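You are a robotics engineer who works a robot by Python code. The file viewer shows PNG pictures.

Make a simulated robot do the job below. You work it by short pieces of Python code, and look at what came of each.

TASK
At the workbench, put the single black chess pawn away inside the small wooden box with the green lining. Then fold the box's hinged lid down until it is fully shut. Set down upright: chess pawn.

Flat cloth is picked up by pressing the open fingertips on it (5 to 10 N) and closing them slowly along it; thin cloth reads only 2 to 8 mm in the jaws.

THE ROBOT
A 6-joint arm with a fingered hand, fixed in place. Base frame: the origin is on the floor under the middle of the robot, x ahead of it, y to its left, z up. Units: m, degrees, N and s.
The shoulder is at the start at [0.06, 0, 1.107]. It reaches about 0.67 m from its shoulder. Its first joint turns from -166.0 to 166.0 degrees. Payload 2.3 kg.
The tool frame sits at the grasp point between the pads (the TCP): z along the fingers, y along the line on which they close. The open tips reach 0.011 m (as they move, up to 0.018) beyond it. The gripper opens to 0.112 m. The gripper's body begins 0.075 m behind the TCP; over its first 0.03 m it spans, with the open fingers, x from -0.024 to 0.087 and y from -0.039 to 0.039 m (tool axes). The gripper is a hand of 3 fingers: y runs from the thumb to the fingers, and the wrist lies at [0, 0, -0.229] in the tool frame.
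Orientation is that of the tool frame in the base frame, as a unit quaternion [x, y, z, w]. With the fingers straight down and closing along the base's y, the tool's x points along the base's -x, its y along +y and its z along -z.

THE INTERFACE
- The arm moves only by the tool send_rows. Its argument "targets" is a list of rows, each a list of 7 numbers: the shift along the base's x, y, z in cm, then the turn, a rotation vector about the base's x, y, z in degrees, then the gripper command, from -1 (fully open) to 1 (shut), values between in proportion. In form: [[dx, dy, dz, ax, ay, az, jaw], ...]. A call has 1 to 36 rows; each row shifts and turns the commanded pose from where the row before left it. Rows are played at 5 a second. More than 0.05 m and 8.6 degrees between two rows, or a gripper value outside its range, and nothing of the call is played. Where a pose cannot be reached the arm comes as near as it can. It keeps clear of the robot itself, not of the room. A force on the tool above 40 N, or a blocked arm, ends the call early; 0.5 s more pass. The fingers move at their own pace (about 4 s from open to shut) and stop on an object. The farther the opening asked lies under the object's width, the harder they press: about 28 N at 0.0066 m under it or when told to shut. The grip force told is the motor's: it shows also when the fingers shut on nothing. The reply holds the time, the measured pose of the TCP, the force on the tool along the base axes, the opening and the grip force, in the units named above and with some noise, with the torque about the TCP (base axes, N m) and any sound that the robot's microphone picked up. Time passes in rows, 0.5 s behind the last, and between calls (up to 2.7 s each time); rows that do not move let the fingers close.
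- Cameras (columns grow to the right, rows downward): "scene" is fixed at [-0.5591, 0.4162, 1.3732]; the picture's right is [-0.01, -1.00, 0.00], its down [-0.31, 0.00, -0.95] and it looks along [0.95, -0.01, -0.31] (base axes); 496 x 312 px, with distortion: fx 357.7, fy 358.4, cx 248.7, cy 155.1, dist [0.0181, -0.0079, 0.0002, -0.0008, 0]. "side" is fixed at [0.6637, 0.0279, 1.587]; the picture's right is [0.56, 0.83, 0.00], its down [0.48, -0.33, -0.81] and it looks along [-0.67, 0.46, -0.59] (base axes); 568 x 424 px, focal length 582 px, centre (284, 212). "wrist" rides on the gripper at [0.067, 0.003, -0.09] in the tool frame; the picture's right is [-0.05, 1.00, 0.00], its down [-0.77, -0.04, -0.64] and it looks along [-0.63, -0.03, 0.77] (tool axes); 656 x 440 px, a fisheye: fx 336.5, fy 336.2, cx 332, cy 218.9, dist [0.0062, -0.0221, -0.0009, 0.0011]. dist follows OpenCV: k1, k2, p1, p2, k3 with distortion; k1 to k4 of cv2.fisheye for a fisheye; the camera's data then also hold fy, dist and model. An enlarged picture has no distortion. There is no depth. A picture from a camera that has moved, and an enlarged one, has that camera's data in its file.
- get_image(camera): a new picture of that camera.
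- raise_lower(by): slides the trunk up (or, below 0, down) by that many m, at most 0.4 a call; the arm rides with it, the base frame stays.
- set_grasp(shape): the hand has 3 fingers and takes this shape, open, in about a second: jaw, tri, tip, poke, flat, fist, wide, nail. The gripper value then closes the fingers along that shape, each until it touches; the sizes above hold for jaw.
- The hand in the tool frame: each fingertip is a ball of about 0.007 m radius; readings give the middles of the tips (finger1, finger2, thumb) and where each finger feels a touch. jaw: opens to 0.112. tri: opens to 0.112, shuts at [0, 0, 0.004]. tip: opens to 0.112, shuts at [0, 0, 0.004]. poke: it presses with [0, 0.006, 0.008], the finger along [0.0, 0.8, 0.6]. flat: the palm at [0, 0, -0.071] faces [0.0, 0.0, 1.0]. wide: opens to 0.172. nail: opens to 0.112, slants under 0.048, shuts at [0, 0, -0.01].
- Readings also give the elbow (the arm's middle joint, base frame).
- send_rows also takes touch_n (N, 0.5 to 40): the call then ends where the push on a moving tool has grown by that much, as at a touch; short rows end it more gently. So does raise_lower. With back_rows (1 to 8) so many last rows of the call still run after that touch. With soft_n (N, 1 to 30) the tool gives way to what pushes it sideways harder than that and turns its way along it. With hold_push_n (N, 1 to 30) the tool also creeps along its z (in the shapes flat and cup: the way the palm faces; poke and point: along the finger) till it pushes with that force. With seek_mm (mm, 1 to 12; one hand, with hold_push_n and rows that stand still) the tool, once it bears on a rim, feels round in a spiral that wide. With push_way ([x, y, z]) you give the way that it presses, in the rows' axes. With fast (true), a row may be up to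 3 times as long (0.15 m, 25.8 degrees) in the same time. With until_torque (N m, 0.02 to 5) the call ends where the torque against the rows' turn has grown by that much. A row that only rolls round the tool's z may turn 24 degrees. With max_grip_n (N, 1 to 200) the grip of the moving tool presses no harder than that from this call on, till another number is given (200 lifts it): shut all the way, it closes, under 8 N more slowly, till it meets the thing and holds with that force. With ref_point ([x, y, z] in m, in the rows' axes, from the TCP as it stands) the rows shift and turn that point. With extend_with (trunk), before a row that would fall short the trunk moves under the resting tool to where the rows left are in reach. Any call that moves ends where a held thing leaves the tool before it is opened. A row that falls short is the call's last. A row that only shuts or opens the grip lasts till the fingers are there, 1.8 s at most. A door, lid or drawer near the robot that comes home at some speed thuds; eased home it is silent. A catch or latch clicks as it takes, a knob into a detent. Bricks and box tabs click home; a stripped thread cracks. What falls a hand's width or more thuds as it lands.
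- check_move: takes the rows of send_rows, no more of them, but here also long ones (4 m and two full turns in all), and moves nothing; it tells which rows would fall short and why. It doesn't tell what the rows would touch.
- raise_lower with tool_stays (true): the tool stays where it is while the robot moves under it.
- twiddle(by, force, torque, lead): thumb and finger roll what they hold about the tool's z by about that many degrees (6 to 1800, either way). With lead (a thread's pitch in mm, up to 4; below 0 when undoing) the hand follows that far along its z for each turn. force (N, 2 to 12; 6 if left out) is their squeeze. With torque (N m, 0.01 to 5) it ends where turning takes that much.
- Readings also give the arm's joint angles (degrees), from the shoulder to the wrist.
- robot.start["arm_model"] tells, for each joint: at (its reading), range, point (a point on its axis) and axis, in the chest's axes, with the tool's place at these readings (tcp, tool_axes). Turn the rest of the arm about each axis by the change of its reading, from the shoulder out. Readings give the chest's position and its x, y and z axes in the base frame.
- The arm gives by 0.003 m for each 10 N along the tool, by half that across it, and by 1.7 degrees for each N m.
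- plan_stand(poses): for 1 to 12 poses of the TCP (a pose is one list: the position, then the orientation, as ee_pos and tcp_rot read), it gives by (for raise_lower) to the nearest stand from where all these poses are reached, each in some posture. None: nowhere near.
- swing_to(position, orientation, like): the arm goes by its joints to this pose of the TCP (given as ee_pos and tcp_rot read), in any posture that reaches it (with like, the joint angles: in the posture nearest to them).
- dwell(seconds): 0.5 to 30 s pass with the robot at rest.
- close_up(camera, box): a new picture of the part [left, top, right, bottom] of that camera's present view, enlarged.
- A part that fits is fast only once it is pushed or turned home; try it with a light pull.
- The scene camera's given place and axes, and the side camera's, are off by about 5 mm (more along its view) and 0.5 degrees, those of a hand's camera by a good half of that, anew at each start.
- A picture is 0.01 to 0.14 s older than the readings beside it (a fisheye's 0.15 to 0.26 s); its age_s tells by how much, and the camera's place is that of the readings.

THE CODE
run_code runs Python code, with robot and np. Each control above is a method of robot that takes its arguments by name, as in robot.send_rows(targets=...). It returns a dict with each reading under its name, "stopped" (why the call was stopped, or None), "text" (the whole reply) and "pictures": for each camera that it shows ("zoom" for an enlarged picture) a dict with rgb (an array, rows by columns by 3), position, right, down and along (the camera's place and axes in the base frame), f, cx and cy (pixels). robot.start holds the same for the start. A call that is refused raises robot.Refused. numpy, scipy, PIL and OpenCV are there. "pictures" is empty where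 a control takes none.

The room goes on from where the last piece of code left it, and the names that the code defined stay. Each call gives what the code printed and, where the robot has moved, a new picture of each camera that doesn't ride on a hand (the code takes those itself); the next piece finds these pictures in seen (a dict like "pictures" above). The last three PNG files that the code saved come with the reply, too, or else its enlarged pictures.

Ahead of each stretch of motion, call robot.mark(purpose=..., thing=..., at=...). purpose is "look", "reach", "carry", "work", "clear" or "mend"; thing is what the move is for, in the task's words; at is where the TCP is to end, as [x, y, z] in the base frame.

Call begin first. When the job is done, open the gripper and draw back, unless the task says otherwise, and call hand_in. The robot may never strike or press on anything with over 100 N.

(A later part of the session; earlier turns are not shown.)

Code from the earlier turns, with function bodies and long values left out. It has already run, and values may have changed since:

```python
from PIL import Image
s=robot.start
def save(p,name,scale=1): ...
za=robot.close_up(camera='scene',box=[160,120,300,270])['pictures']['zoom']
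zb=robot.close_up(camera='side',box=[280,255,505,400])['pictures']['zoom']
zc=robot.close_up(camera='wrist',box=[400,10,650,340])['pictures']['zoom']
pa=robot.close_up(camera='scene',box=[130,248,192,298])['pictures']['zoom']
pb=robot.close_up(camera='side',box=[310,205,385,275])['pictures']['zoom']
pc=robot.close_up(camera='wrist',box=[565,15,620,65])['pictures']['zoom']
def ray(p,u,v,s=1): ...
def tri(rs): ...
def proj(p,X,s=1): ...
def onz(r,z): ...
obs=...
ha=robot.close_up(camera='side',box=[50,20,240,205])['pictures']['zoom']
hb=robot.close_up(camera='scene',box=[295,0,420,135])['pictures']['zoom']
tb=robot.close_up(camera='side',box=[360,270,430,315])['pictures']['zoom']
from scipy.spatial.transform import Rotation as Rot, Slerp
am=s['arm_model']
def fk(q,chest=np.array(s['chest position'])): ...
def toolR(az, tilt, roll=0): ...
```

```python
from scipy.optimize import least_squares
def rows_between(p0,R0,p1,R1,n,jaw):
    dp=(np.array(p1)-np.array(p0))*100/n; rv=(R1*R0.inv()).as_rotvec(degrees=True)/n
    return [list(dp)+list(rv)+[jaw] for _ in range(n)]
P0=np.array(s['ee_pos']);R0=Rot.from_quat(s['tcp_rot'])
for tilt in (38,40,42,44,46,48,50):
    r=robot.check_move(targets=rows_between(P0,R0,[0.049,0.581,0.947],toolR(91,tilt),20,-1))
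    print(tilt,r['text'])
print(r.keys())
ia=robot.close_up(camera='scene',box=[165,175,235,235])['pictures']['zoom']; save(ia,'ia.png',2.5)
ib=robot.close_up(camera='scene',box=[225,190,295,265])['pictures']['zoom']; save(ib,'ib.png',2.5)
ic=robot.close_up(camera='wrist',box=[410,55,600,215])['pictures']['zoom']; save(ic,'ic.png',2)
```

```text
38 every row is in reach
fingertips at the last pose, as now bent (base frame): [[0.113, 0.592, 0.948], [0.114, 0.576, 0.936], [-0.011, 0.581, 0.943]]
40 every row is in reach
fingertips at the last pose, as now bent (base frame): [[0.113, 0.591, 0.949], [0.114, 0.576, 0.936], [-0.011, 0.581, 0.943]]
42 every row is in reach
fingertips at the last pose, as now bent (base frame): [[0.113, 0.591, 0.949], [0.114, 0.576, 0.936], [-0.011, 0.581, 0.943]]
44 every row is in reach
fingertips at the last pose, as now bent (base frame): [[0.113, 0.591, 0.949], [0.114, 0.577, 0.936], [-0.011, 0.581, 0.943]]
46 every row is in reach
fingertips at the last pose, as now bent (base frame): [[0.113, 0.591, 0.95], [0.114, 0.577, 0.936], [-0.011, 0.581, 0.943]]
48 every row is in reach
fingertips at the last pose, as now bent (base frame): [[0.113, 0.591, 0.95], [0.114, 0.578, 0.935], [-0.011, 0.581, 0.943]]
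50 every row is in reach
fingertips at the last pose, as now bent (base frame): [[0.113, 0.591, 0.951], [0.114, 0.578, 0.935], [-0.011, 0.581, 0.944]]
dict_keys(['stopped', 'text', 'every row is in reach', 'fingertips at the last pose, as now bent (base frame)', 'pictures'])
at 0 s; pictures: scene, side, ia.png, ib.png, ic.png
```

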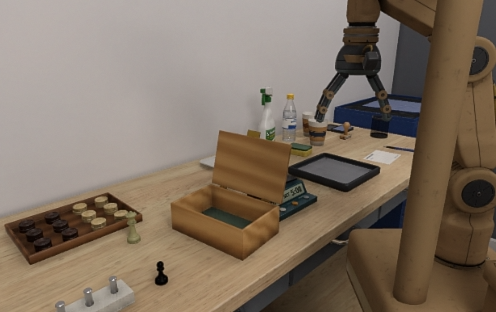

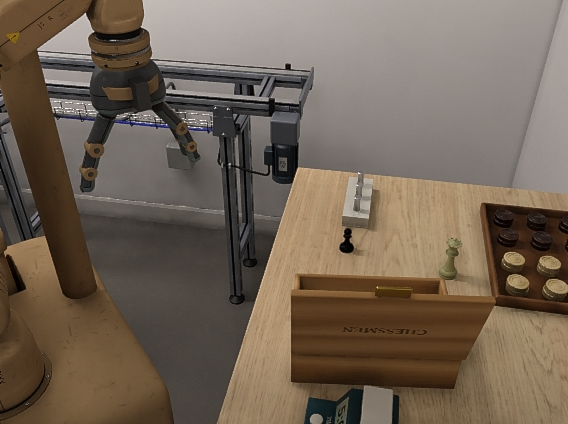

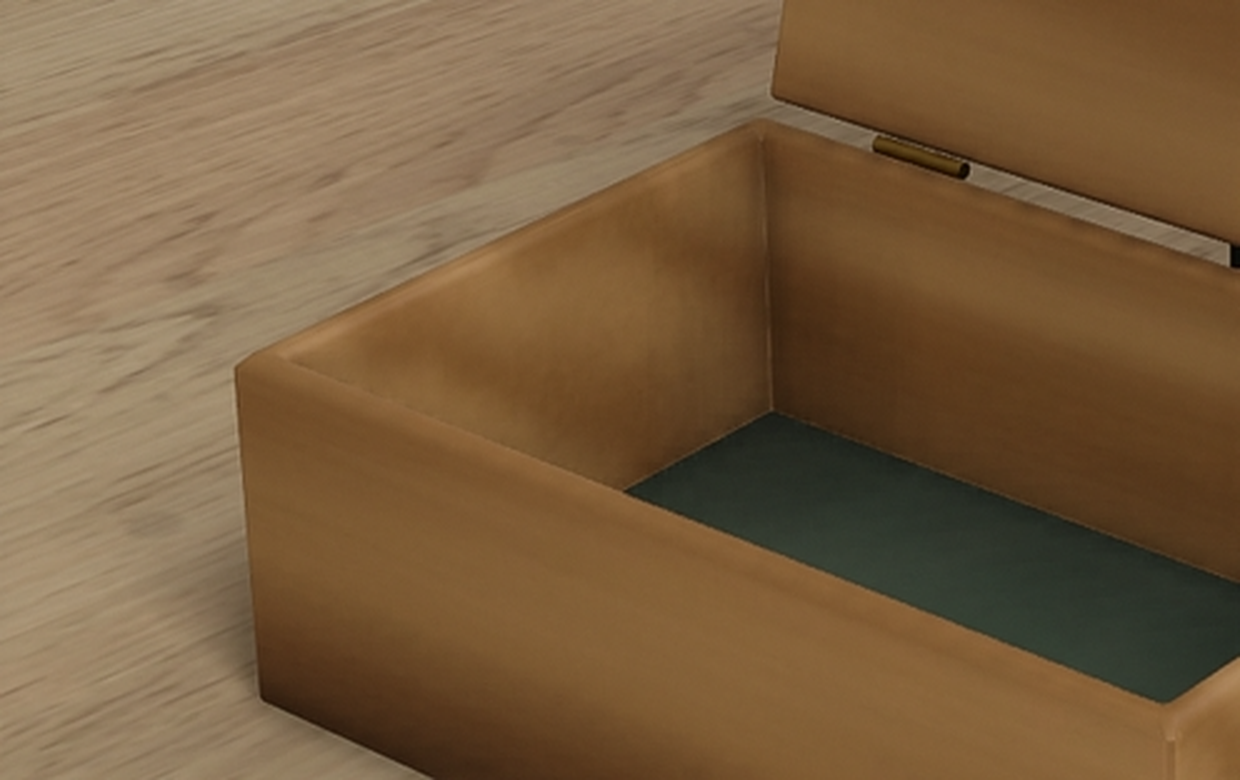

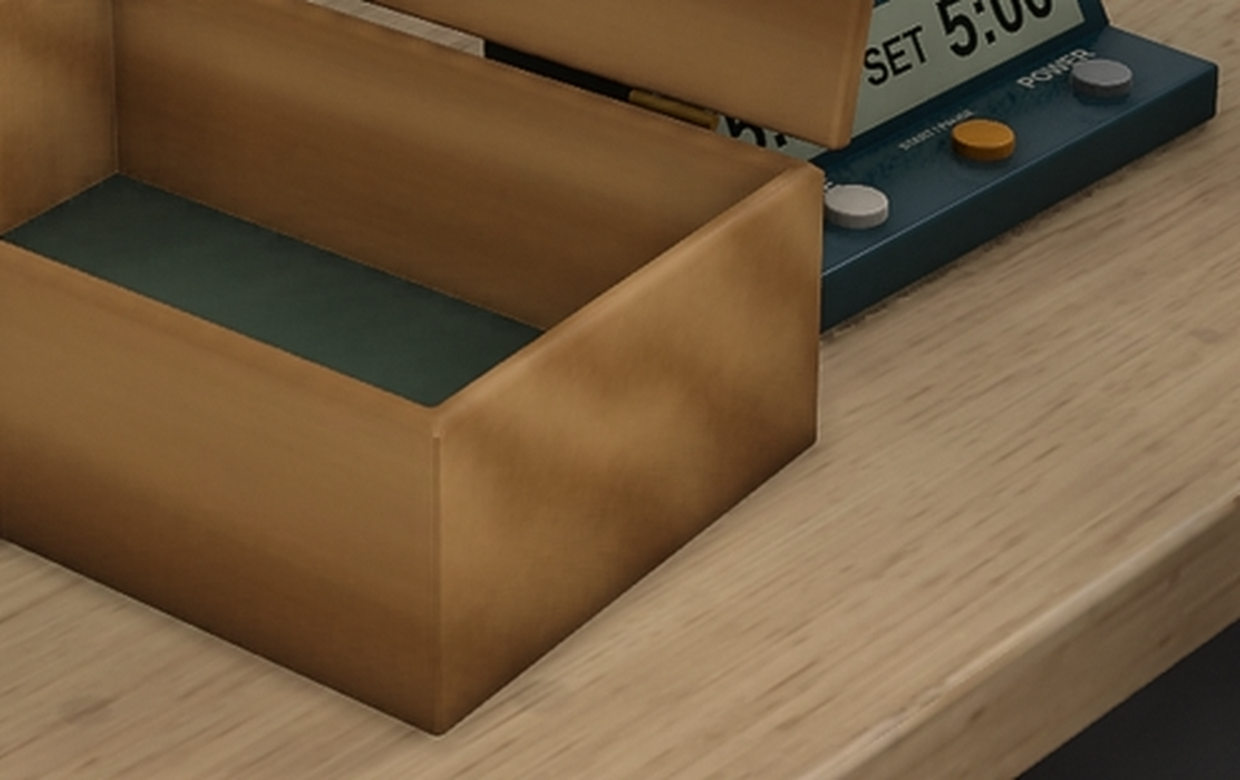

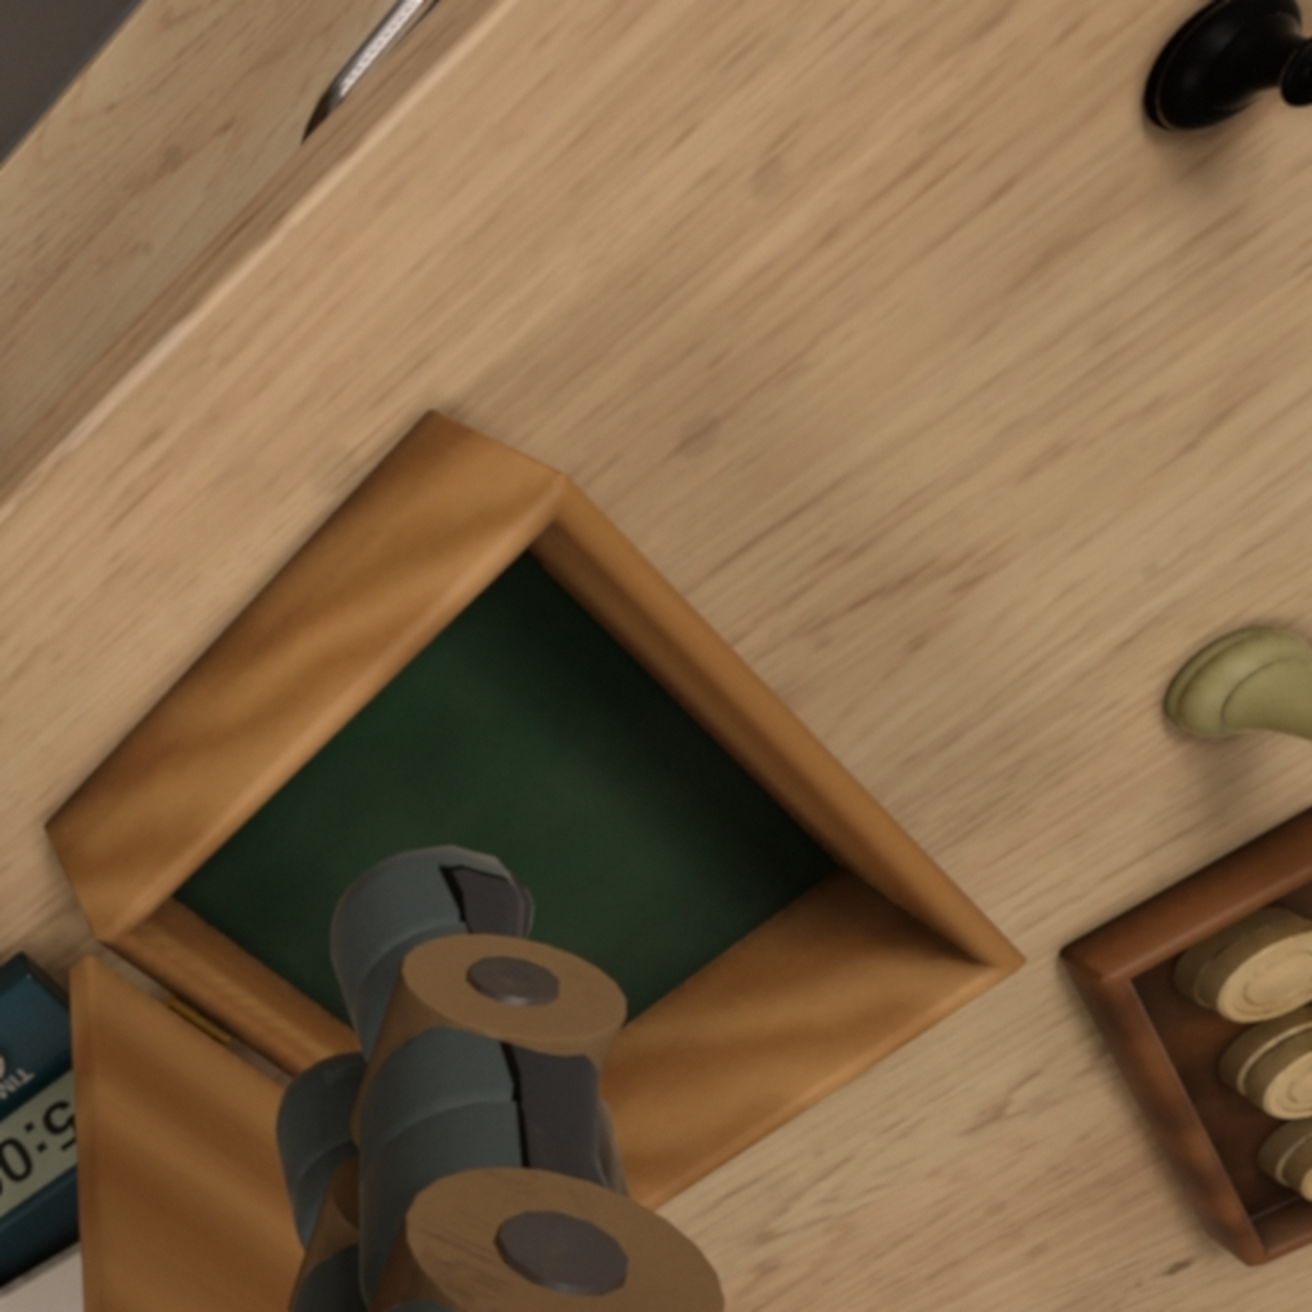

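```python
names=['bx','by','yaw','L','W','z0','H','wall','floor','hf','hz','ang','r0','r1','n0','th','tl','px','py','ph']
x0=dict(bx=.30,by=.425,yaw=53,L=.227,W=.147,z0=.906,H=.074,wall=.008,floor=.008,hf=-.002,hz=.002,ang=106,r0=.003,r1=.15,n0=0.0,th=.008,tl=.016,px=.049,py=.5855,ph=.039)
def frame(m):
    a=np.radians(m['yaw']);h=np.array([np.cos(a),np.sin(a),0]);f=np.array([-np.sin(a),np.cos(a),0]);u=np.array([0,0,1.])
    return np.array([m['bx'],m['by'],m['z0']]),h,f,u
def model(m,ang=None):
    O,h,f,u=frame(m);L,W,H=m['L']/2,m['W'],m['H'];P={}
    for n1,ff in(('F',W),('B',0)):
        for n2,hh in(('L',L),('R',-L)):
            for n3,zz in(('top',H),('bot',0)): P[n1+n2+n3]=O+f*ff+h*hh+u*zz
    P['BLfloor']=O+f*m['wall']+h*(L-m['wall'])+u*m['floor']
    P['FLin']=O+f*(W-m['wall'])+h*(L-m['wall'])+u*H
    A=O+f*m['hf']+u*(H+m['hz']);P['hinge']=A
    a=np.radians(m['ang'] if ang is None else ang);r=f*np.cos(a)+u*np.sin(a);n=-f*np.sin(a)+u*np.cos(a)
    for n2,hh in(('L',1),('R',-1)):
        P['lid'+n2+'in']=A+h*hh*L+r*m['r1']+n*m['n0'];P['lid'+n2+'out']=P['lid'+n2+'in']+n*m['th']
        P['low'+n2+'in']=A+h*hh*L+r*m['r0']+n*m['n0'];P['low'+n2+'out']=P['low'+n2+'in']+n*m['th']
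        P['tab'+n2]=A+h*hh*.02+r*(m['r1']+m['tl'])+n*(m['n0']+m['th']/2-.002)
    P['head']=np.array([m['px'],m['py'],m['z0']+m['ph']]);P['pbase']=np.array([m['px'],m['py'],m['z0']])
    return P
OB=[('head','scene',pa,483,208,2),('head','side',pb,573,326,2),('head','wrist',pc,338,375,1),
('pbase','scene',pa,503,415,2),('pbase','side',pb,557,530,2),('pbase','wrist',pc,217,373,1),
('FRtop','scene',ib,437,425,2.5),('FRtop','side',zb,76,150,2),('FRtop','wrist',ic,567,474,2),
('FLtop','scene',ia,233,364,2.5),('FLtop','side',zb,830,176,2),('FLtop','wrist',ic,1028,961,2),
('FRbot','scene',ib,440,738,2.5),('FRbot','wrist',ic,432,407,2),('FLbot','scene',ia,260,698,2.5),
('BRtop','scene',ib,824,170,2.5),('BRtop','wrist',ic,97,941,2),('BLtop','scene',ia,761,115,2.5),
('BRbot','scene',ib,817,442,2.5),('BRbot','side',zb,54,700,2),('BRbot','wrist',ic,44,826,2),('BLbot','side',zb,880,735,2),
('BLfloor','scene',ia,773,411,2.5),('FLin','wrist',ic,987,964,2),('FLin','side',zb,806,193,2),
('lidRin','scene',za,934,126,2.5),('lidRin','side',zb,55,232,2),('lidRout','side',zb,54,265,2),
('lidLin','scene',za,564,52,2.5),('lidLin','side',zb,1086,267,2),('lidLout','side',zb,1091,303,2),('lidLin','wrist',zc,636,1220,2),
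('lowLin','scene',ia,770,97,2.5),('lowRin','scene',ib,838,151,2.5),('lowLout','side',zb,936,590,2),('lowRin','wrist',ic,92,954,2),
('tabR','scene',za,775,62,2.5),('tabR','side',zb,486,216,2),('tabL','scene',za,712,51,2.5),('tabL','side',zb,669,222,2)]
cams=['scene','side','wrist']
def corr(p,c):
    B=np.c_[p['right'],p['down'],p['along']];B2=B@Rot.from_rotvec(c[3:],degrees=True).as_matrix()
    q=dict(p);q['position']=p['position']+B@c[:3];q['right'],q['down'],q['along']=B2.T;return q
KN=[] # known 3d points: (X,cam,pic,u,v,s,sigma)
def res(x):
    m=dict(zip(names,x));C={c:x[len(names)+6*i:len(names)+6*i+6] for i,c in enumerate(cams)};P=model(m);out=[]
    for k,c,p,u,v,sc in OB:
        q=corr(p,C[c]);o,d=ray(q,u,v,sc);out+=list(np.cross(P[k]-o,d)/.0007)
    for X,c,p,u,v,sc,sg in KN:
        q=corr(p,C[c]);o,d=ray(q,u,v,sc);out+=list(np.cross(X-o,d)/sg)
    for c in cams:
        k=.6 if c=='wrist' else 1
        out+=list(C[c]/(k*np.array([.003,.003,.006,.3,.3,.3])))
    out+=[(m['r1']-m['r0']-m['W'])/.001,(m['r0']+m['hf'])/.0005,(m['n0']+m['hz']-.0003)/.0005]
    return np.array(out)
def fit():
    global M,CC
    r=least_squares(res,np.r_[[x0[n] for n in names],np.zeros(18)],x_scale='jac',loss='soft_l1')
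    M=dict(zip(names,r.x));CC={c:r.x[len(names)+6*i:len(names)+6*i+6] for i,c in enumerate(cams)}
    print({k:round(float(v),4) for k,v in M.items()});print(CC,'rms',np.sqrt(np.mean(r.fun**2)),np.abs(r.fun).max())
fit()
for k,v in model(M).items(): print(k,v)
```

```text
{'bx': 0.3046, 'by': 0.4265, 'yaw': 52.621, 'L': 0.2294, 'W': 0.1493, 'z0': 0.9004, 'H': 0.0732, 'wall': 0.0082, 'floor': 0.0086, 'hf': -0.003, 'hz': 0.0008, 'ang': 105.0901, 'r0': 0.003, 'r1': 0.1527, 'n0': -0.0005, 'th': 0.0084, 'tl': 0.0157, 'px': 0.05, 'py': 0.5898, 'ph': 0.039}
{'scene': array([-0.0007,  0.0001, -0.0006, -0.2774, -0.0779,  0.0948]), 'side': array([ 0.0003,  0.0016,  0.0028, -0.1875,  0.2161,  0.1139]), 'wrist': array([-0.0002,  0.0003, -0.0022, -0.0917,  0.0322, -0.0751])} rms 0.4211029015922512 1.9939240469097579
FLtop [0.2556 0.6083 0.9737]
FLbot [0.2556 0.6083 0.9004]
FRtop [0.1163 0.426  0.9737]
FRbot [0.1163 0.426  0.9004]
BLtop [0.3743 0.5177 0.9737]
BLbot [0.3743 0.5177 0.9004]
BRtop [0.235  0.3354 0.9737]
BRbot [0.235  0.3354 0.9004]
BLfloor [0.3628 0.5161 0.909 ]
FLin [0.2571 0.5969 0.9737]
hinge [0.307  0.4247 0.9744]
lidLin [0.4079 0.492  1.1219]
lidLout [0.4143 0.4871 1.1198]
lowLin [0.3769 0.5157 0.9774]
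lowLout [0.3833 0.5108 0.9752]
tabL [0.3553 0.413  1.1366]
lidRin [0.2686 0.3097 1.1219]
lidRout [0.275  0.3048 1.1198]
lowRin [0.2376 0.3334 0.9774]
lowRout [0.244  0.3285 0.9752]
tabR [0.331  0.3812 1.1366]
head [0.05   0.5898 0.9394]
pbase [0.05   0.5898 0.9004]
at 0 s; pictures: none, as the robot has not moved
```

```python
IDX=[0,1,3,4,5,6]
def ik(p,R,q0,chest=np.array(s['chest position'])):
    q0=np.array(q0,float)
    def e(x):
        q=q0.copy();q[IDX]=x;pp,RR,_=fk(q,chest)
        return np.r_[(pp-p)*1000,(Rot.from_matrix(RR)*R.inv()).as_rotvec(degrees=True)*3,(x-q0[IDX])*.002]
    lo=np.array([am['range'][i][0] for i in IDX]);hi=np.array([am['range'][i][1] for i in IDX]);lo[2]=16
    r=least_squares(e,np.clip(q0[IDX],lo+.01,hi-.01),bounds=(lo,hi));q=q0.copy();q[IDX]=r.x
    return q,np.linalg.norm(r.fun[:6])
def ease(t): return t*t*(3-2*t)
def jawv(w): return float(np.clip(1-2*w/0.112,-1,1))
def to_rows(p,R,path):
    rows=[]
    for p1,R1,j in path:
        rows.append([float(v) for v in np.r_[(p1-p)*100,(R1*R.inv()).as_rotvec(degrees=True),j]]);p,R=p1,R1
    a=np.array(rows);print(len(rows),'rows, max',np.linalg.norm(a[:,:3],axis=1).max().round(2),'cm',np.linalg.norm(a[:,3:6],axis=1).max().round(2),'deg')
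    return rows
def bez(ps,t):
    ps=[np.array(p,float) for p in ps]
    while len(ps)>1: ps=[a*(1-t)+b*t for a,b in zip(ps[:-1],ps[1:])]
    return ps[0]
def slerp(Ra,Rb,t): return Rot.from_rotvec((Rb*Ra.inv()).as_rotvec()*t)*Ra
def trace(path,q,every=2):
    for i,(p,R,j) in enumerate(path):
        q,e=ik(p,R,q)
        if i%every==0 or i==len(path)-1: print(i,p,q.round(0),round(e,1))
    return q
TILT=44
Rg=toolR(91,TILT);zg=Rg.as_matrix()[:,2]
head=model(M)['head'];pre=head-zg*0.056
N=18
path1=[(bez([P0,P0+[0,.12,-.02],pre-zg*.09,pre],ease((i+1)/N)),slerp(R0,Rg,ease((i+1)/N)),jawv(.036)) for i in range(N)]
rows1=to_rows(P0,R0,path1);q=trace(path1,s['joint angles'])
print(robot.check_move(targets=rows1)['text'])
O,h,f,u=frame(M)
place=O+f*(M['W']/2+.005)+h*.01+u*(M['floor']+.043)
print('place',place,ik(place,toolR(60,TILT),q))
qp=ik(place,toolR(60,TILT),q)[0]
def lidpose(ang,a,sgn=1,hang=None,rr=None):
    A=model(M)['hinge'];t=np.radians(ang);r=f*np.cos(t)+u*np.sin(t);n=-f*np.sin(t)+u*np.cos(t)
    c=A+r*(M['r1']+.011 if rr is None else rr)+n*(M['n0']+M['th']/2)
    t=np.radians(ang if hang is None else hang);r=f*np.cos(t)+u*np.sin(t);n=-f*np.sin(t)+u*np.cos(t)
    z=h*np.cos(np.radians(a))-r*np.sin(np.radians(a));y=sgn*n;x=np.cross(y,z)
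    return c-z*.005,Rot.from_matrix(np.c_[x,y,z]),0
for a in (15,25,35):
    print('a',a, 'x at open',lidpose(105,a)[1].as_matrix()[:,0])
    trace([lidpose(t,a) for t in np.linspace(105,0,15)],qp)
```

```text
18 rows, max 4.0 cm 8.05 deg
0 [0.0938 0.2216 1.2296] [-81.   5.   0.  57. -72. 162. -80.] 0.0
2 [0.0931 0.2455 1.2235] [-80.   8.   0.  55. -61. 152. -66.] 0.0
4 [0.0899 0.2887 1.205 ] [-79.  13.   0.  55. -42. 134. -42.] 0.0
6 [0.0827 0.3451 1.17  ] [-79.  17.   0.  62. -24. 108. -16.] 0.0
8 [0.0726 0.4062 1.1217] [-81.  22.   0.  70.  -9.  81.   8.] 0.0
10 [0.0625 0.4627 1.0698] [-84.  30.   0.  75.   1.  55.  29.] 0.0
12 [0.0551 0.507  1.0255] [-87.  39.   0.  75.   6.  35.  48.] 0.0
14 [0.0515 0.5356 0.9957] [-89.  46.   0.  73.   4.  23.  67.] 0.0
16 [0.0507 0.5492 0.9815] [-91.  50.   0.  71.  -3.  18.  83.] 0.0
17 [0.0507 0.5509 0.9797] [-91.  51.   0.  70.  -4.  17.  86.] 0.0
every row is in reach
fingertips at the last pose, as now bent (base frame): [[0.114, 0.562, 0.983], [0.115, 0.547, 0.969], [-0.01, 0.552, 0.977]]
place [0.2474 0.4828 0.952 ] (array([-72.6772,  47.3053,   0.    ,  86.3275, -73.5651,  10.7213,
       167.1436]), np.float64(0.0027678305986670233))
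a 15 x at open [0.3558 0.0539 0.933 ]
0 [0.3408 0.3928 1.1328] [-53.  16.   0. 119.   2. -36. 120.] 0.0
2 [0.307  0.4186 1.1394] [-65.  16.   0. 116.  34. -34.  80.] 0.0
4 [0.273  0.4446 1.1347] [-77.  21.   0. 111.  61. -42.  50.] 0.0
6 [0.2411 0.469  1.1191] [-86.  29.   0. 104.  76. -54.  32.] 0.0
8 [0.2135 0.4901 1.0937] [-92.  40.   0.  95.  85. -65.  20.] 0.0
10 [0.192  0.5065 1.0601] [-97.  52.   0.  85.  90. -74.  10.] 0.0
12 [0.1782 0.517  1.0207] [-99.  65.   0.  74.  93. -81.  -0.] 0.0
14 [0.173  0.521  0.9781] [-100.   79.    0.   62.   93.  -87.  -11.] 0.0
a 25 x at open [0.443  0.1934 0.8754]
0 [0.3412 0.3929 1.1336] [-51.  14.   0. 110. -35. -15. 145.] 0.0
2 [0.3072 0.4189 1.1402] [-65.  14.   0. 107.  65. -14.  38.] 0.0
4 [0.273  0.445  1.1355] [-77.  20.   0. 101.  92. -33.  13.] 0.0
6 [0.2409 0.4695 1.1198] [-87.  30.   0.  92. 101. -51.   6.] 0.0
8 [0.2132 0.4907 1.0943] [-94.  43.   0.  81. 106. -65.  -0.] 0.0
10 [0.1916 0.5071 1.0605] [-99.  57.   0.  68. 109. -77.  -7.] 0.0
12 [0.1778 0.5177 1.0209] [-101.   74.    0.   51.  110.  -86.  -16.] 0.0
14 [0.1725 0.5218 0.9781] [-102.   99.    0.   16.  110.  -91.  -37.] 0.6
a 35 x at open [0.5167 0.3271 0.7912]
0 [0.3416 0.3931 1.1343] [-51.  14.   0. 107. -65. -10. 172.] 19.4
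2 [0.3075 0.4192 1.141 ] [-64.  16.   0.  94. -37.  20. 122.] 0.0
4 [0.2731 0.4455 1.1362] [-77.  23.   0.  87. -69.  39. 137.] 0.0
6 [0.2409 0.4701 1.1205] [-88.  34.   0.  76. -83.  58. 132.] 0.0
8 [0.213  0.4914 1.0948] [-95.  49.   0.  62. -94.  74. 121.] 0.0
10 [0.1914 0.5079 1.0609] [-100.   69.    0.   39. -103.   88.  104.] 0.0
12 [0.1774 0.5185 1.0211] [-102.   89.    0.   16. -112.   95.   88.] 9.8
14 [0.1722 0.5226 0.9781] [-103.   98.    0.   16. -122.   95.   85.] 23.8
at 0 s; pictures: scene, side
```

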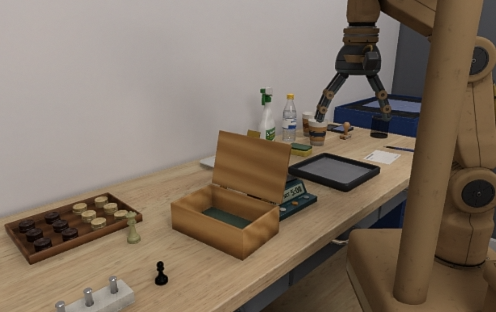

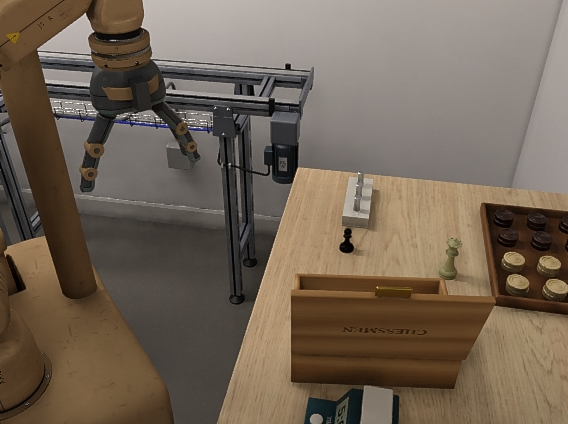

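```python
def trace(path,q,chest,every=2):
    for i,(p,R,j) in enumerate(path):
        q,e=ik(p,R,q,chest)
        if i%every==0 or i==len(path)-1: print(i,p,q.round(0),round(e,1))
    return q
def lidpose(ang,a,beta=0,dr=.012,dh=0,dn=0,jaw=0,tipz=.006):
    O,h,f,u=frame(M)
    A=model(M)['hinge'];t=np.radians(ang);r=f*np.cos(t)+u*np.sin(t);n=-f*np.sin(t)+u*np.cos(t)
    c=A+r*(M['r1']+dr)+n*(M['n0']+M['th']/2+dn)+h*dh
    z=h*np.cos(np.radians(a))-r*np.sin(np.radians(a));x=np.cross(n,z)
    z=z*np.cos(np.radians(beta))-n*np.sin(np.radians(beta));y=np.cross(z,x)
    return c-z*tipz,Rot.from_matrix(np.c_[x,y,z]),jaw
for dz,T in ((-.08,45),(-.11,47)):
    ch=np.array(s['chest position'])+[0,0,dz];print('=== trunk',dz)
    Rg=toolR(91,T);zg=Rg.as_matrix()[:,2]
    qg,e=ik(head-zg*.005,Rg,[-91,51,0,70,0,30,80],ch);print('grasp',qg.round(0),e)
    print('lift',*ik(head-zg*.005+[0,-.003,.02],Rg,qg,ch))
    print('over',*ik(place+[-.01,-.01,.08],toolR(66,T),qg,ch))
    qp,e=ik(place,toolR(66,T),qg,ch);print('place',qp.round(0),e)
    for a,b in((25,5),):
        trace([lidpose(t,a+15*t/105,b) for t in np.linspace(105,0,15)],qp,ch)
# dark block on the back of the hand
Rm=R0.as_matrix()
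for uv in((520,293),(581,281),(538,420),(597,406),(492,266),(553,256)):
    o,d=ray(corr(ha,CC['side']),*uv,2);o=Rm.T@(o-P0);d=Rm.T@d
    print(uv,[ (o+d*(xx-o[0])/d[0]) for xx in(-.024,-.034,-.044)])
```

```text
=== trunk -0.08
grasp [-91.  59.   0.  42. -10.  39.  80.] 0.0002703825373419466
lift [-90.9898  57.2599   0.      41.1825 -10.9868  42.468   78.9842] 2.946976631041973e-05
over [-71.0935  27.4033   0.      76.9004 -16.2196  35.9458  90.3999] 0.00018389262993881507
place [-70.  36.   0.  84. -16.  17.  99.] 0.00031727959956454635
0 [0.3421 0.3921 1.1361] [-45.  19.   0.  69.  16.  53.  61.] 0.0
2 [0.3075 0.4184 1.1428] [-60.  17.   0.  68. -14.  49.  82.] 0.0
4 [0.2727 0.4448 1.1379] [-74.  21.   0.  66. -44.  54.  99.] 0.0
6 [0.2401 0.4695 1.122 ] [-85.  29.   0.  62. -67.  62. 105.] 0.0
8 [0.212  0.4909 1.0961] [-93.  39.   0.  57. -84.  71. 105.] 0.0
10 [0.1902 0.5074 1.0619] [-98.  50.   0.  53. -97.  79. 101.] 0.0
12 [0.1761 0.518  1.0218] [-101.   61.    0.   49. -109.   84.   97.] 0.0
14 [0.1708 0.5219 0.9787] [-102.   71.    0.   47. -119.   88.   92.] 0.0
=== trunk -0.11
grasp [-91.  56.   0.  43. -10.  40.  80.] 0.00026048468912640113
lift [-90.9896  54.3243   0.      40.4711 -11.5266  44.4073  78.4437] 4.727412775018206e-05
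over [-71.1768  25.3846   0.      73.6088 -16.9937  39.8228  88.8284] 0.00016445509302571705
place [-70.  33.   0.  84. -15.  20.  98.] 0.0002854212507689263
0 [0.3421 0.3921 1.1361] [-45.  21.   0.  57.   9.  64.  64.] 0.0
2 [0.3075 0.4184 1.1428] [-60.  20.   0.  55. -17.  61.  78.] 0.0
4 [0.2727 0.4448 1.1379] [-74.  24.   0.  53. -43.  64.  89.] 0.0
6 [0.2401 0.4695 1.122 ] [-85.  31.   0.  50. -65.  71.  94.] 0.0
8 [0.212  0.4909 1.0961] [-93.  40.   0.  47. -82.  77.  94.] 0.0
10 [0.1902 0.5074 1.0619] [-98.  50.   0.  45. -95.  82.  92.] 0.0
12 [0.1761 0.518  1.0218] [-101.   59.    0.   45. -107.   85.   90.] 0.0
14 [0.1708 0.5219 0.9787] [-102.   67.    0.   48. -118.   88.   89.] 0.0
(520, 293) [array([-0.024 ,  0.0008, -0.1092]), array([-0.034 , -0.0026, -0.1137]), array([-0.044 , -0.0061, -0.1182])]
(581, 281) [array([-0.024 ,  0.0153, -0.1085]), array([-0.034 ,  0.0116, -0.113 ]), array([-0.044 ,  0.0079, -0.1175])]
(538, 420) [array([-0.024 ,  0.0001, -0.0783]), array([-0.034 , -0.0033, -0.0834]), array([-0.044 , -0.0067, -0.0884])]
(597, 406) [array([-0.024 ,  0.0146, -0.0778]), array([-0.034 ,  0.0109, -0.0829]), array([-0.044 ,  0.0072, -0.0879])]
(492, 266) [array([-0.024 , -0.0045, -0.1169]), array([-0.034 , -0.0078, -0.1212]), array([-0.044 , -0.0111, -0.1256])]
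(553, 256) [array([-0.024 ,  0.0097, -0.1158]), array([-0.034 ,  0.0061, -0.1202]), array([-0.044 ,  0.0025, -0.1245])]
at 0 s; pictures: none, as the robot has not moved
```

```python
TILT=46
Rg=toolR(91,TILT);zg=Rg.as_matrix()[:,2];pre=head-zg*0.056
robot.mark(purpose='reach',thing='black chess pawn',at=[float(v) for v in head-zg*.005])
r=robot.raise_lower(by=-0.10);print(r['text'])
P1=np.array(r['ee_pos']);R1=Rot.from_quat(r['tcp_rot'])
N=19
path1=[(bez([P1,P1+[-.01,.12,-.0],pre-zg*.09,pre],ease((i+1)/N)),slerp(R1,Rg,ease((i+1)/N)),jawv(.036)) for i in range(N)]
rows1=to_rows(P1,R1,path1);q=trace(path1,r['joint angles'],np.array(r['chest position']))
c=robot.check_move(targets=rows1)['text'];print(c)
if c.startswith('every row'):
    r=robot.send_rows(targets=rows1);print(r['text'])
    w1=robot.get_image(camera='wrist')['pictures']['wrist'];save(w1,'w1.png',1.5)
```

```text
time: 1.8
ee_pos: [0.0948, 0.2179, 1.1295]
tcp_rot: [0.001, 1.0, 0.001, 0.001]
ft_force: [-0.2, 0.0, -0.4]
wrist_torque: [0.01, 0.02, -0.01]
opening: 0.112
gripper_force: 0.1
shape: jaw
fingertips: [[0.0096, 0.0624, 0.0054], [-0.0093, 0.062, 0.0047], [0.0003, -0.0632, 0.0047]]
joint angles: [-80.6, 4.2, 0.0, 57.6, -73.8, 163.6, -83.2]
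elbow: [0.0659, 0.0451, 1.2328]
trunk travel left (down, up): [-0.362, 0.228]
chest position: [-0.0015, 0.0018, 1.0069]
chest axes: [[1.0, 0.0, 0.0012], [0.0, 1.0, -0.0017], [-0.0012, 0.0017, 1.0]]
19 rows, max 3.2 cm 7.72 deg
0 [0.0946 0.2208 1.1295] [-81.   5.   0.  57. -73. 163. -81.] 0.0
2 [0.0925 0.2423 1.1283] [-80.   9.   0.  52. -67. 159. -73.] 0.0
4 [0.0879 0.2814 1.1223] [-79.  15.   0.  46. -54. 148. -54.] 0.0
6 [0.0807 0.3329 1.1077] [-79.  21.   0.  44. -37. 130. -28.] 0.0
8 [0.0717 0.3902 1.0843] [-81.  24.   0.  48. -21. 107.  -2.] 0.0
10 [0.0629 0.4453 1.0551] [-83.  28.   0.  55. -11.  83.  21.] 0.0
12 [0.0561 0.4914 1.0255] [-86.  32.   0.  60.  -5.  63.  41.] 0.0
14 [0.0522 0.5243 1.0006] [-89.  36.   0.  62.  -4.  47.  60.] 0.0
16 [0.0509 0.5433 0.9842] [-90.  40.   0.  63.  -7.  38.  75.] 0.0
18 [0.0507 0.5495 0.9783] [-91.  41.   0.  63.  -9.  35.  81.] 0.0
every row is in reach
fingertips at the last pose, as now bent (base frame): [[0.113, 0.561, 0.983], [0.114, 0.547, 0.969], [-0.011, 0.551, 0.976]]
time: 6.6
ee_pos: [0.0512, 0.5496, 0.9782]
tcp_rot: [0.645, 0.656, 0.276, -0.278]
ft_force: [-0.2, 0.4, -0.8]
wrist_torque: [0.03, 0.0, 0.04]
opening: 0.0347
gripper_force: 0.0
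shape: jaw
fingertips: [[0.0097, 0.0248, 0.0052], [-0.01, 0.0257, 0.0053], [-0.0006, -0.0249, 0.0043]]
joint angles: [-90.7, 40.0, 0.0, 64.9, -8.3, 33.6, 80.9]
elbow: [0.0586, 0.1712, 1.1627]
joints allow a turn about the tool's z of: [90.0, -250.0]
trunk travel left (down, up): [-0.362, 0.228]
chest position: [-0.0023, 0.0021, 1.0069]
chest axes: [[1.0, 0.0, 0.0012], [0.0, 1.0, -0.0025], [-0.0012, 0.0025, 1.0]]
at 7 s; pictures: scene, side, w1.png
```

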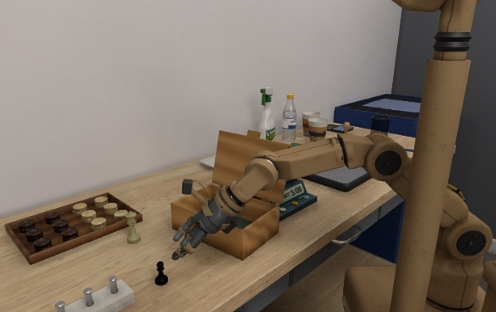

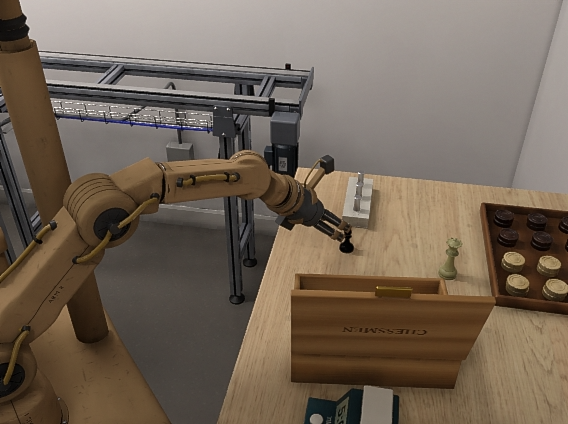

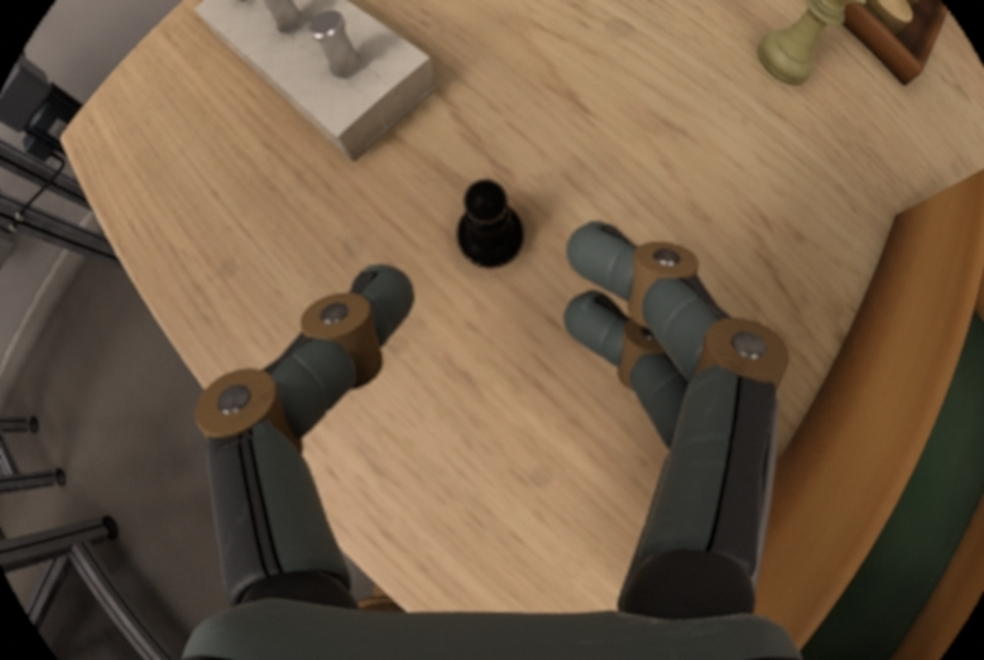

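```python
rA=r
from PIL import ImageDraw
def tips(r):
    R=Rot.from_quat(r['tcp_rot']);return np.array(r['ee_pos'])+R.apply(np.array(r['fingertips']))
def overlay(p,cam,name,sc,balls,lines=()):
    q=corr(p,CC[cam]);im=Image.fromarray(np.array(p['rgb']).astype('uint8'));im=im.resize((int(im.width*sc),int(im.height*sc)),Image.LANCZOS);d=ImageDraw.Draw(im)
    for X,rad in balls:
        v=X-q['position'];v/=np.linalg.norm(v);a=np.cross(v,[.3,.5,.8]);a/=np.linalg.norm(a);b=np.cross(v,a)
        d.line([tuple(proj(q,X+rad*(a*np.cos(t)+b*np.sin(t)),sc)) for t in np.linspace(0,2*np.pi,40)],fill=(255,0,0))
    for L in lines: d.line([tuple(proj(q,X,sc)) for X in L],fill=(0,255,255))
    im.save(name)
def ring(c,rad): return [c+rad*np.array([np.cos(t),np.sin(t),0]) for t in np.linspace(0,2*np.pi,40)]
qa=robot.close_up(camera='scene',box=[140,215,230,292])['pictures']['zoom']
qb=robot.close_up(camera='side',box=[295,195,375,260])['pictures']['zoom']
qc=robot.close_up(camera='wrist',box=[215,30,445,260])['pictures']['zoom']
B=[(t,.007) for t in tips(rA)]+[(head,.0072)];Ls=[ring(model(M)['pbase'],.0133)]
overlay(qa,'scene','qa.png',2.5,B,Ls);overlay(qb,'side','qb.png',2,B,Ls);overlay(qc,'wrist','qc.png',2,B,Ls)
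print(tips(rA))
```

```text
[[0.0758 0.5605 0.9817]
 [0.077  0.5469 0.9674]
 [0.0263 0.5519 0.9747]]
at 7 s; pictures: qa.png, qb.png, qc.png
```

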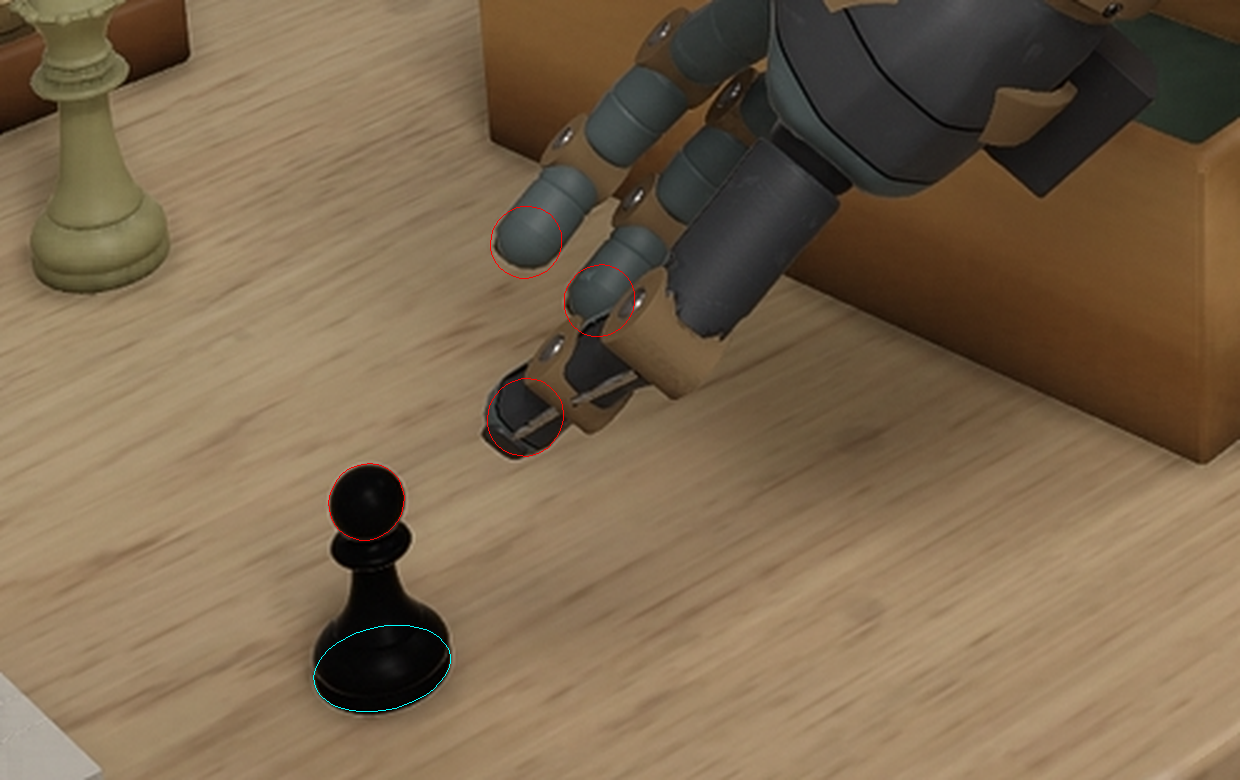

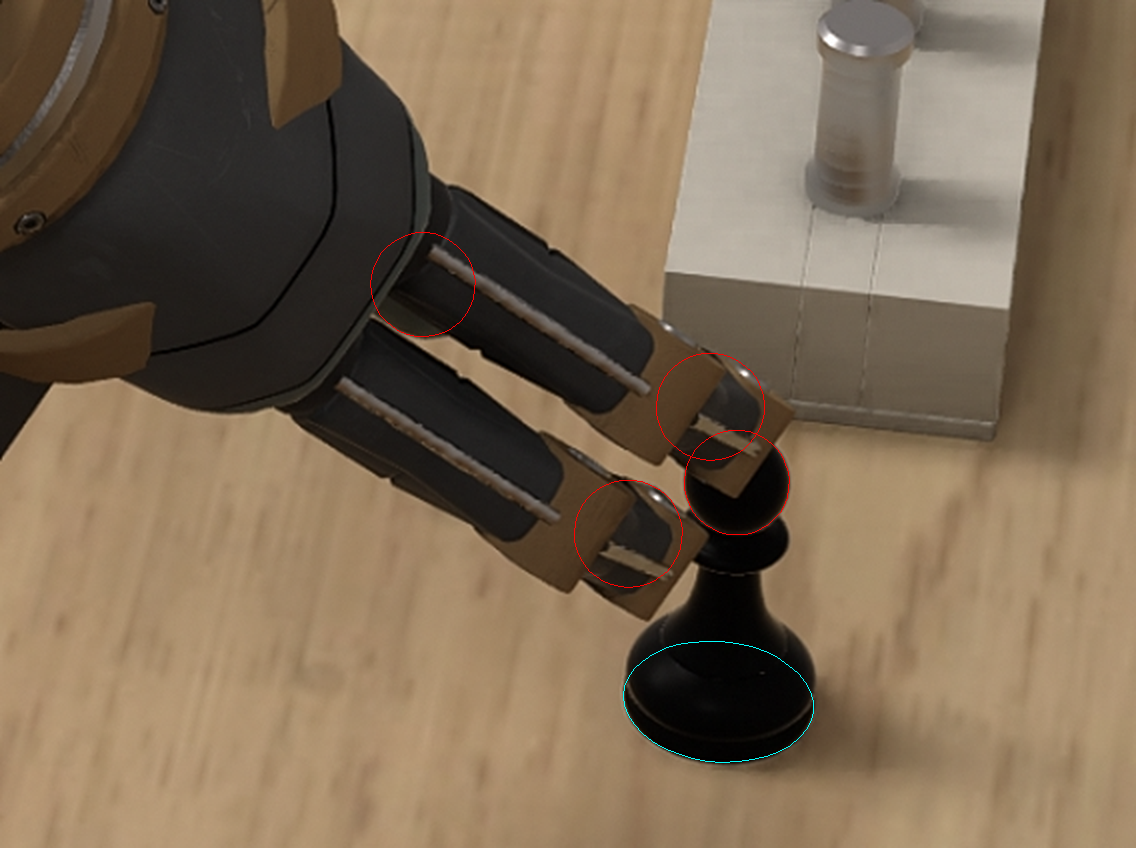

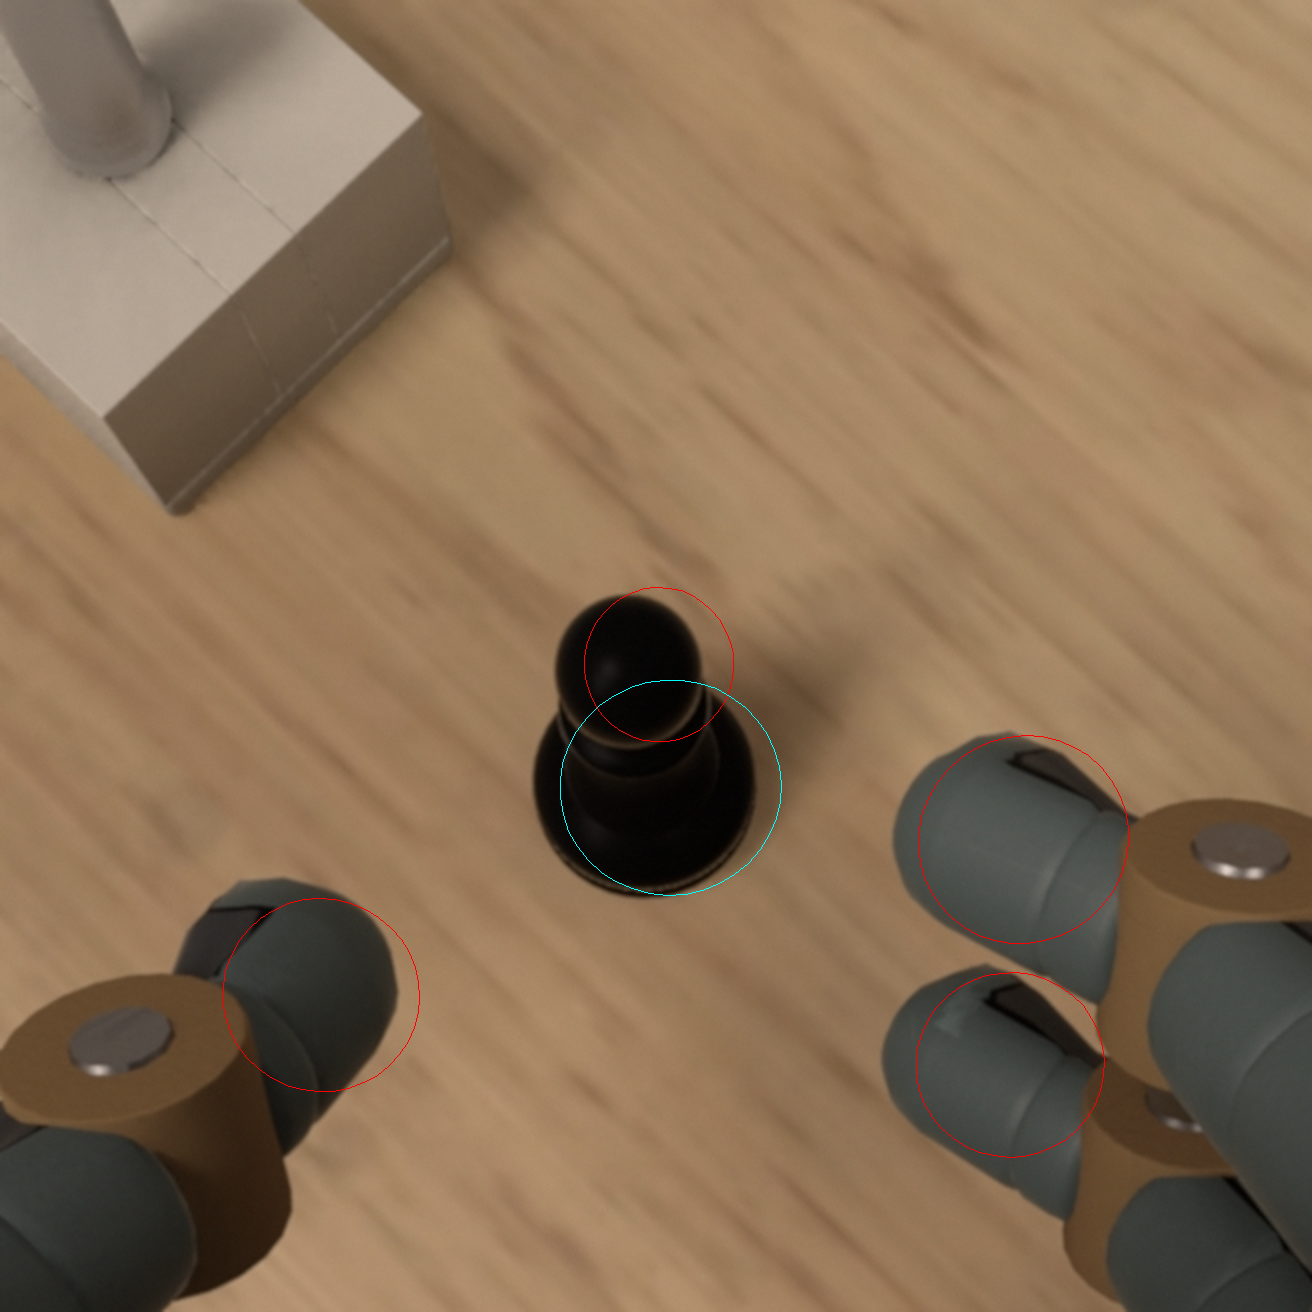

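```python
T=tips(rA)
KN+=[(T[0],'wrist',qc,997,836,2,.0006),(T[1],'wrist',qc,976,1059,2,.0006),(T[2],'wrist',qc,299,980,2,.0006),
     (T[0],'scene',qa,531,232,2.5,.0008),(T[1],'scene',qa,603,292,2.5,.0008),(T[2],'scene',qa,524,412,2.5,.001)]
T0=tips(s)
KN+=[(T0[2],'side',ha,306,757,2,.001),(T0[1],'side',ha,791,625,2,.001),(T0[2],'scene',hb,787,681,2.5,.001),(T0[0],'scene',hb,404,686,2.5,.001)]
OB+=[('head','wrist',qc,629,670,2),('pbase','wrist',qc,643,790,2)]*2
fit();head=model(M)['head'];print(head)
B=[(t,.007) for t in tips(rA)]+[(head,.0072)];Ls=[ring(model(M)['pbase'],.0133),ring(head-[0,0,.0085],.0076)]
overlay(qa,'scene','qa.png',2,B,Ls);overlay(qc,'wrist','qc.png',1.2,B,Ls);overlay(ha,'side','ha.png',1.5,[(t,.007) for t in T0])
print('head in tool',Rot.from_quat(rA['tcp_rot']).inv().apply(head-rA['ee_pos']))
```

```text
{'bx': 0.3033, 'by': 0.4272, 'yaw': 52.7869, 'L': 0.2293, 'W': 0.1494, 'z0': 0.8997, 'H': 0.0733, 'wall': 0.0083, 'floor': 0.0087, 'hf': -0.003, 'hz': 0.0008, 'ang': 105.09, 'r0': 0.003, 'r1': 0.1525, 'n0': -0.0005, 'th': 0.0085, 'tl': 0.0158, 'px': 0.0481, 'py': 0.5897, 'ph': 0.039}
{'scene': array([ 0.0004,  0.0011, -0.002 , -0.2777, -0.1827,  0.0274]), 'side': array([ 0.0012,  0.0017,  0.0039, -0.1818,  0.0956, -0.0223]), 'wrist': array([ 0.0016,  0.001 , -0.0032,  0.0473, -0.1152, -0.3575])} rms 0.47065463755255704 1.985908428768957
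[0.0481 0.5897 0.9387]
head in tool [-0.0006 -0.0026  0.0563]
at 7 s; pictures: qa.png, qc.png, ha.png
```

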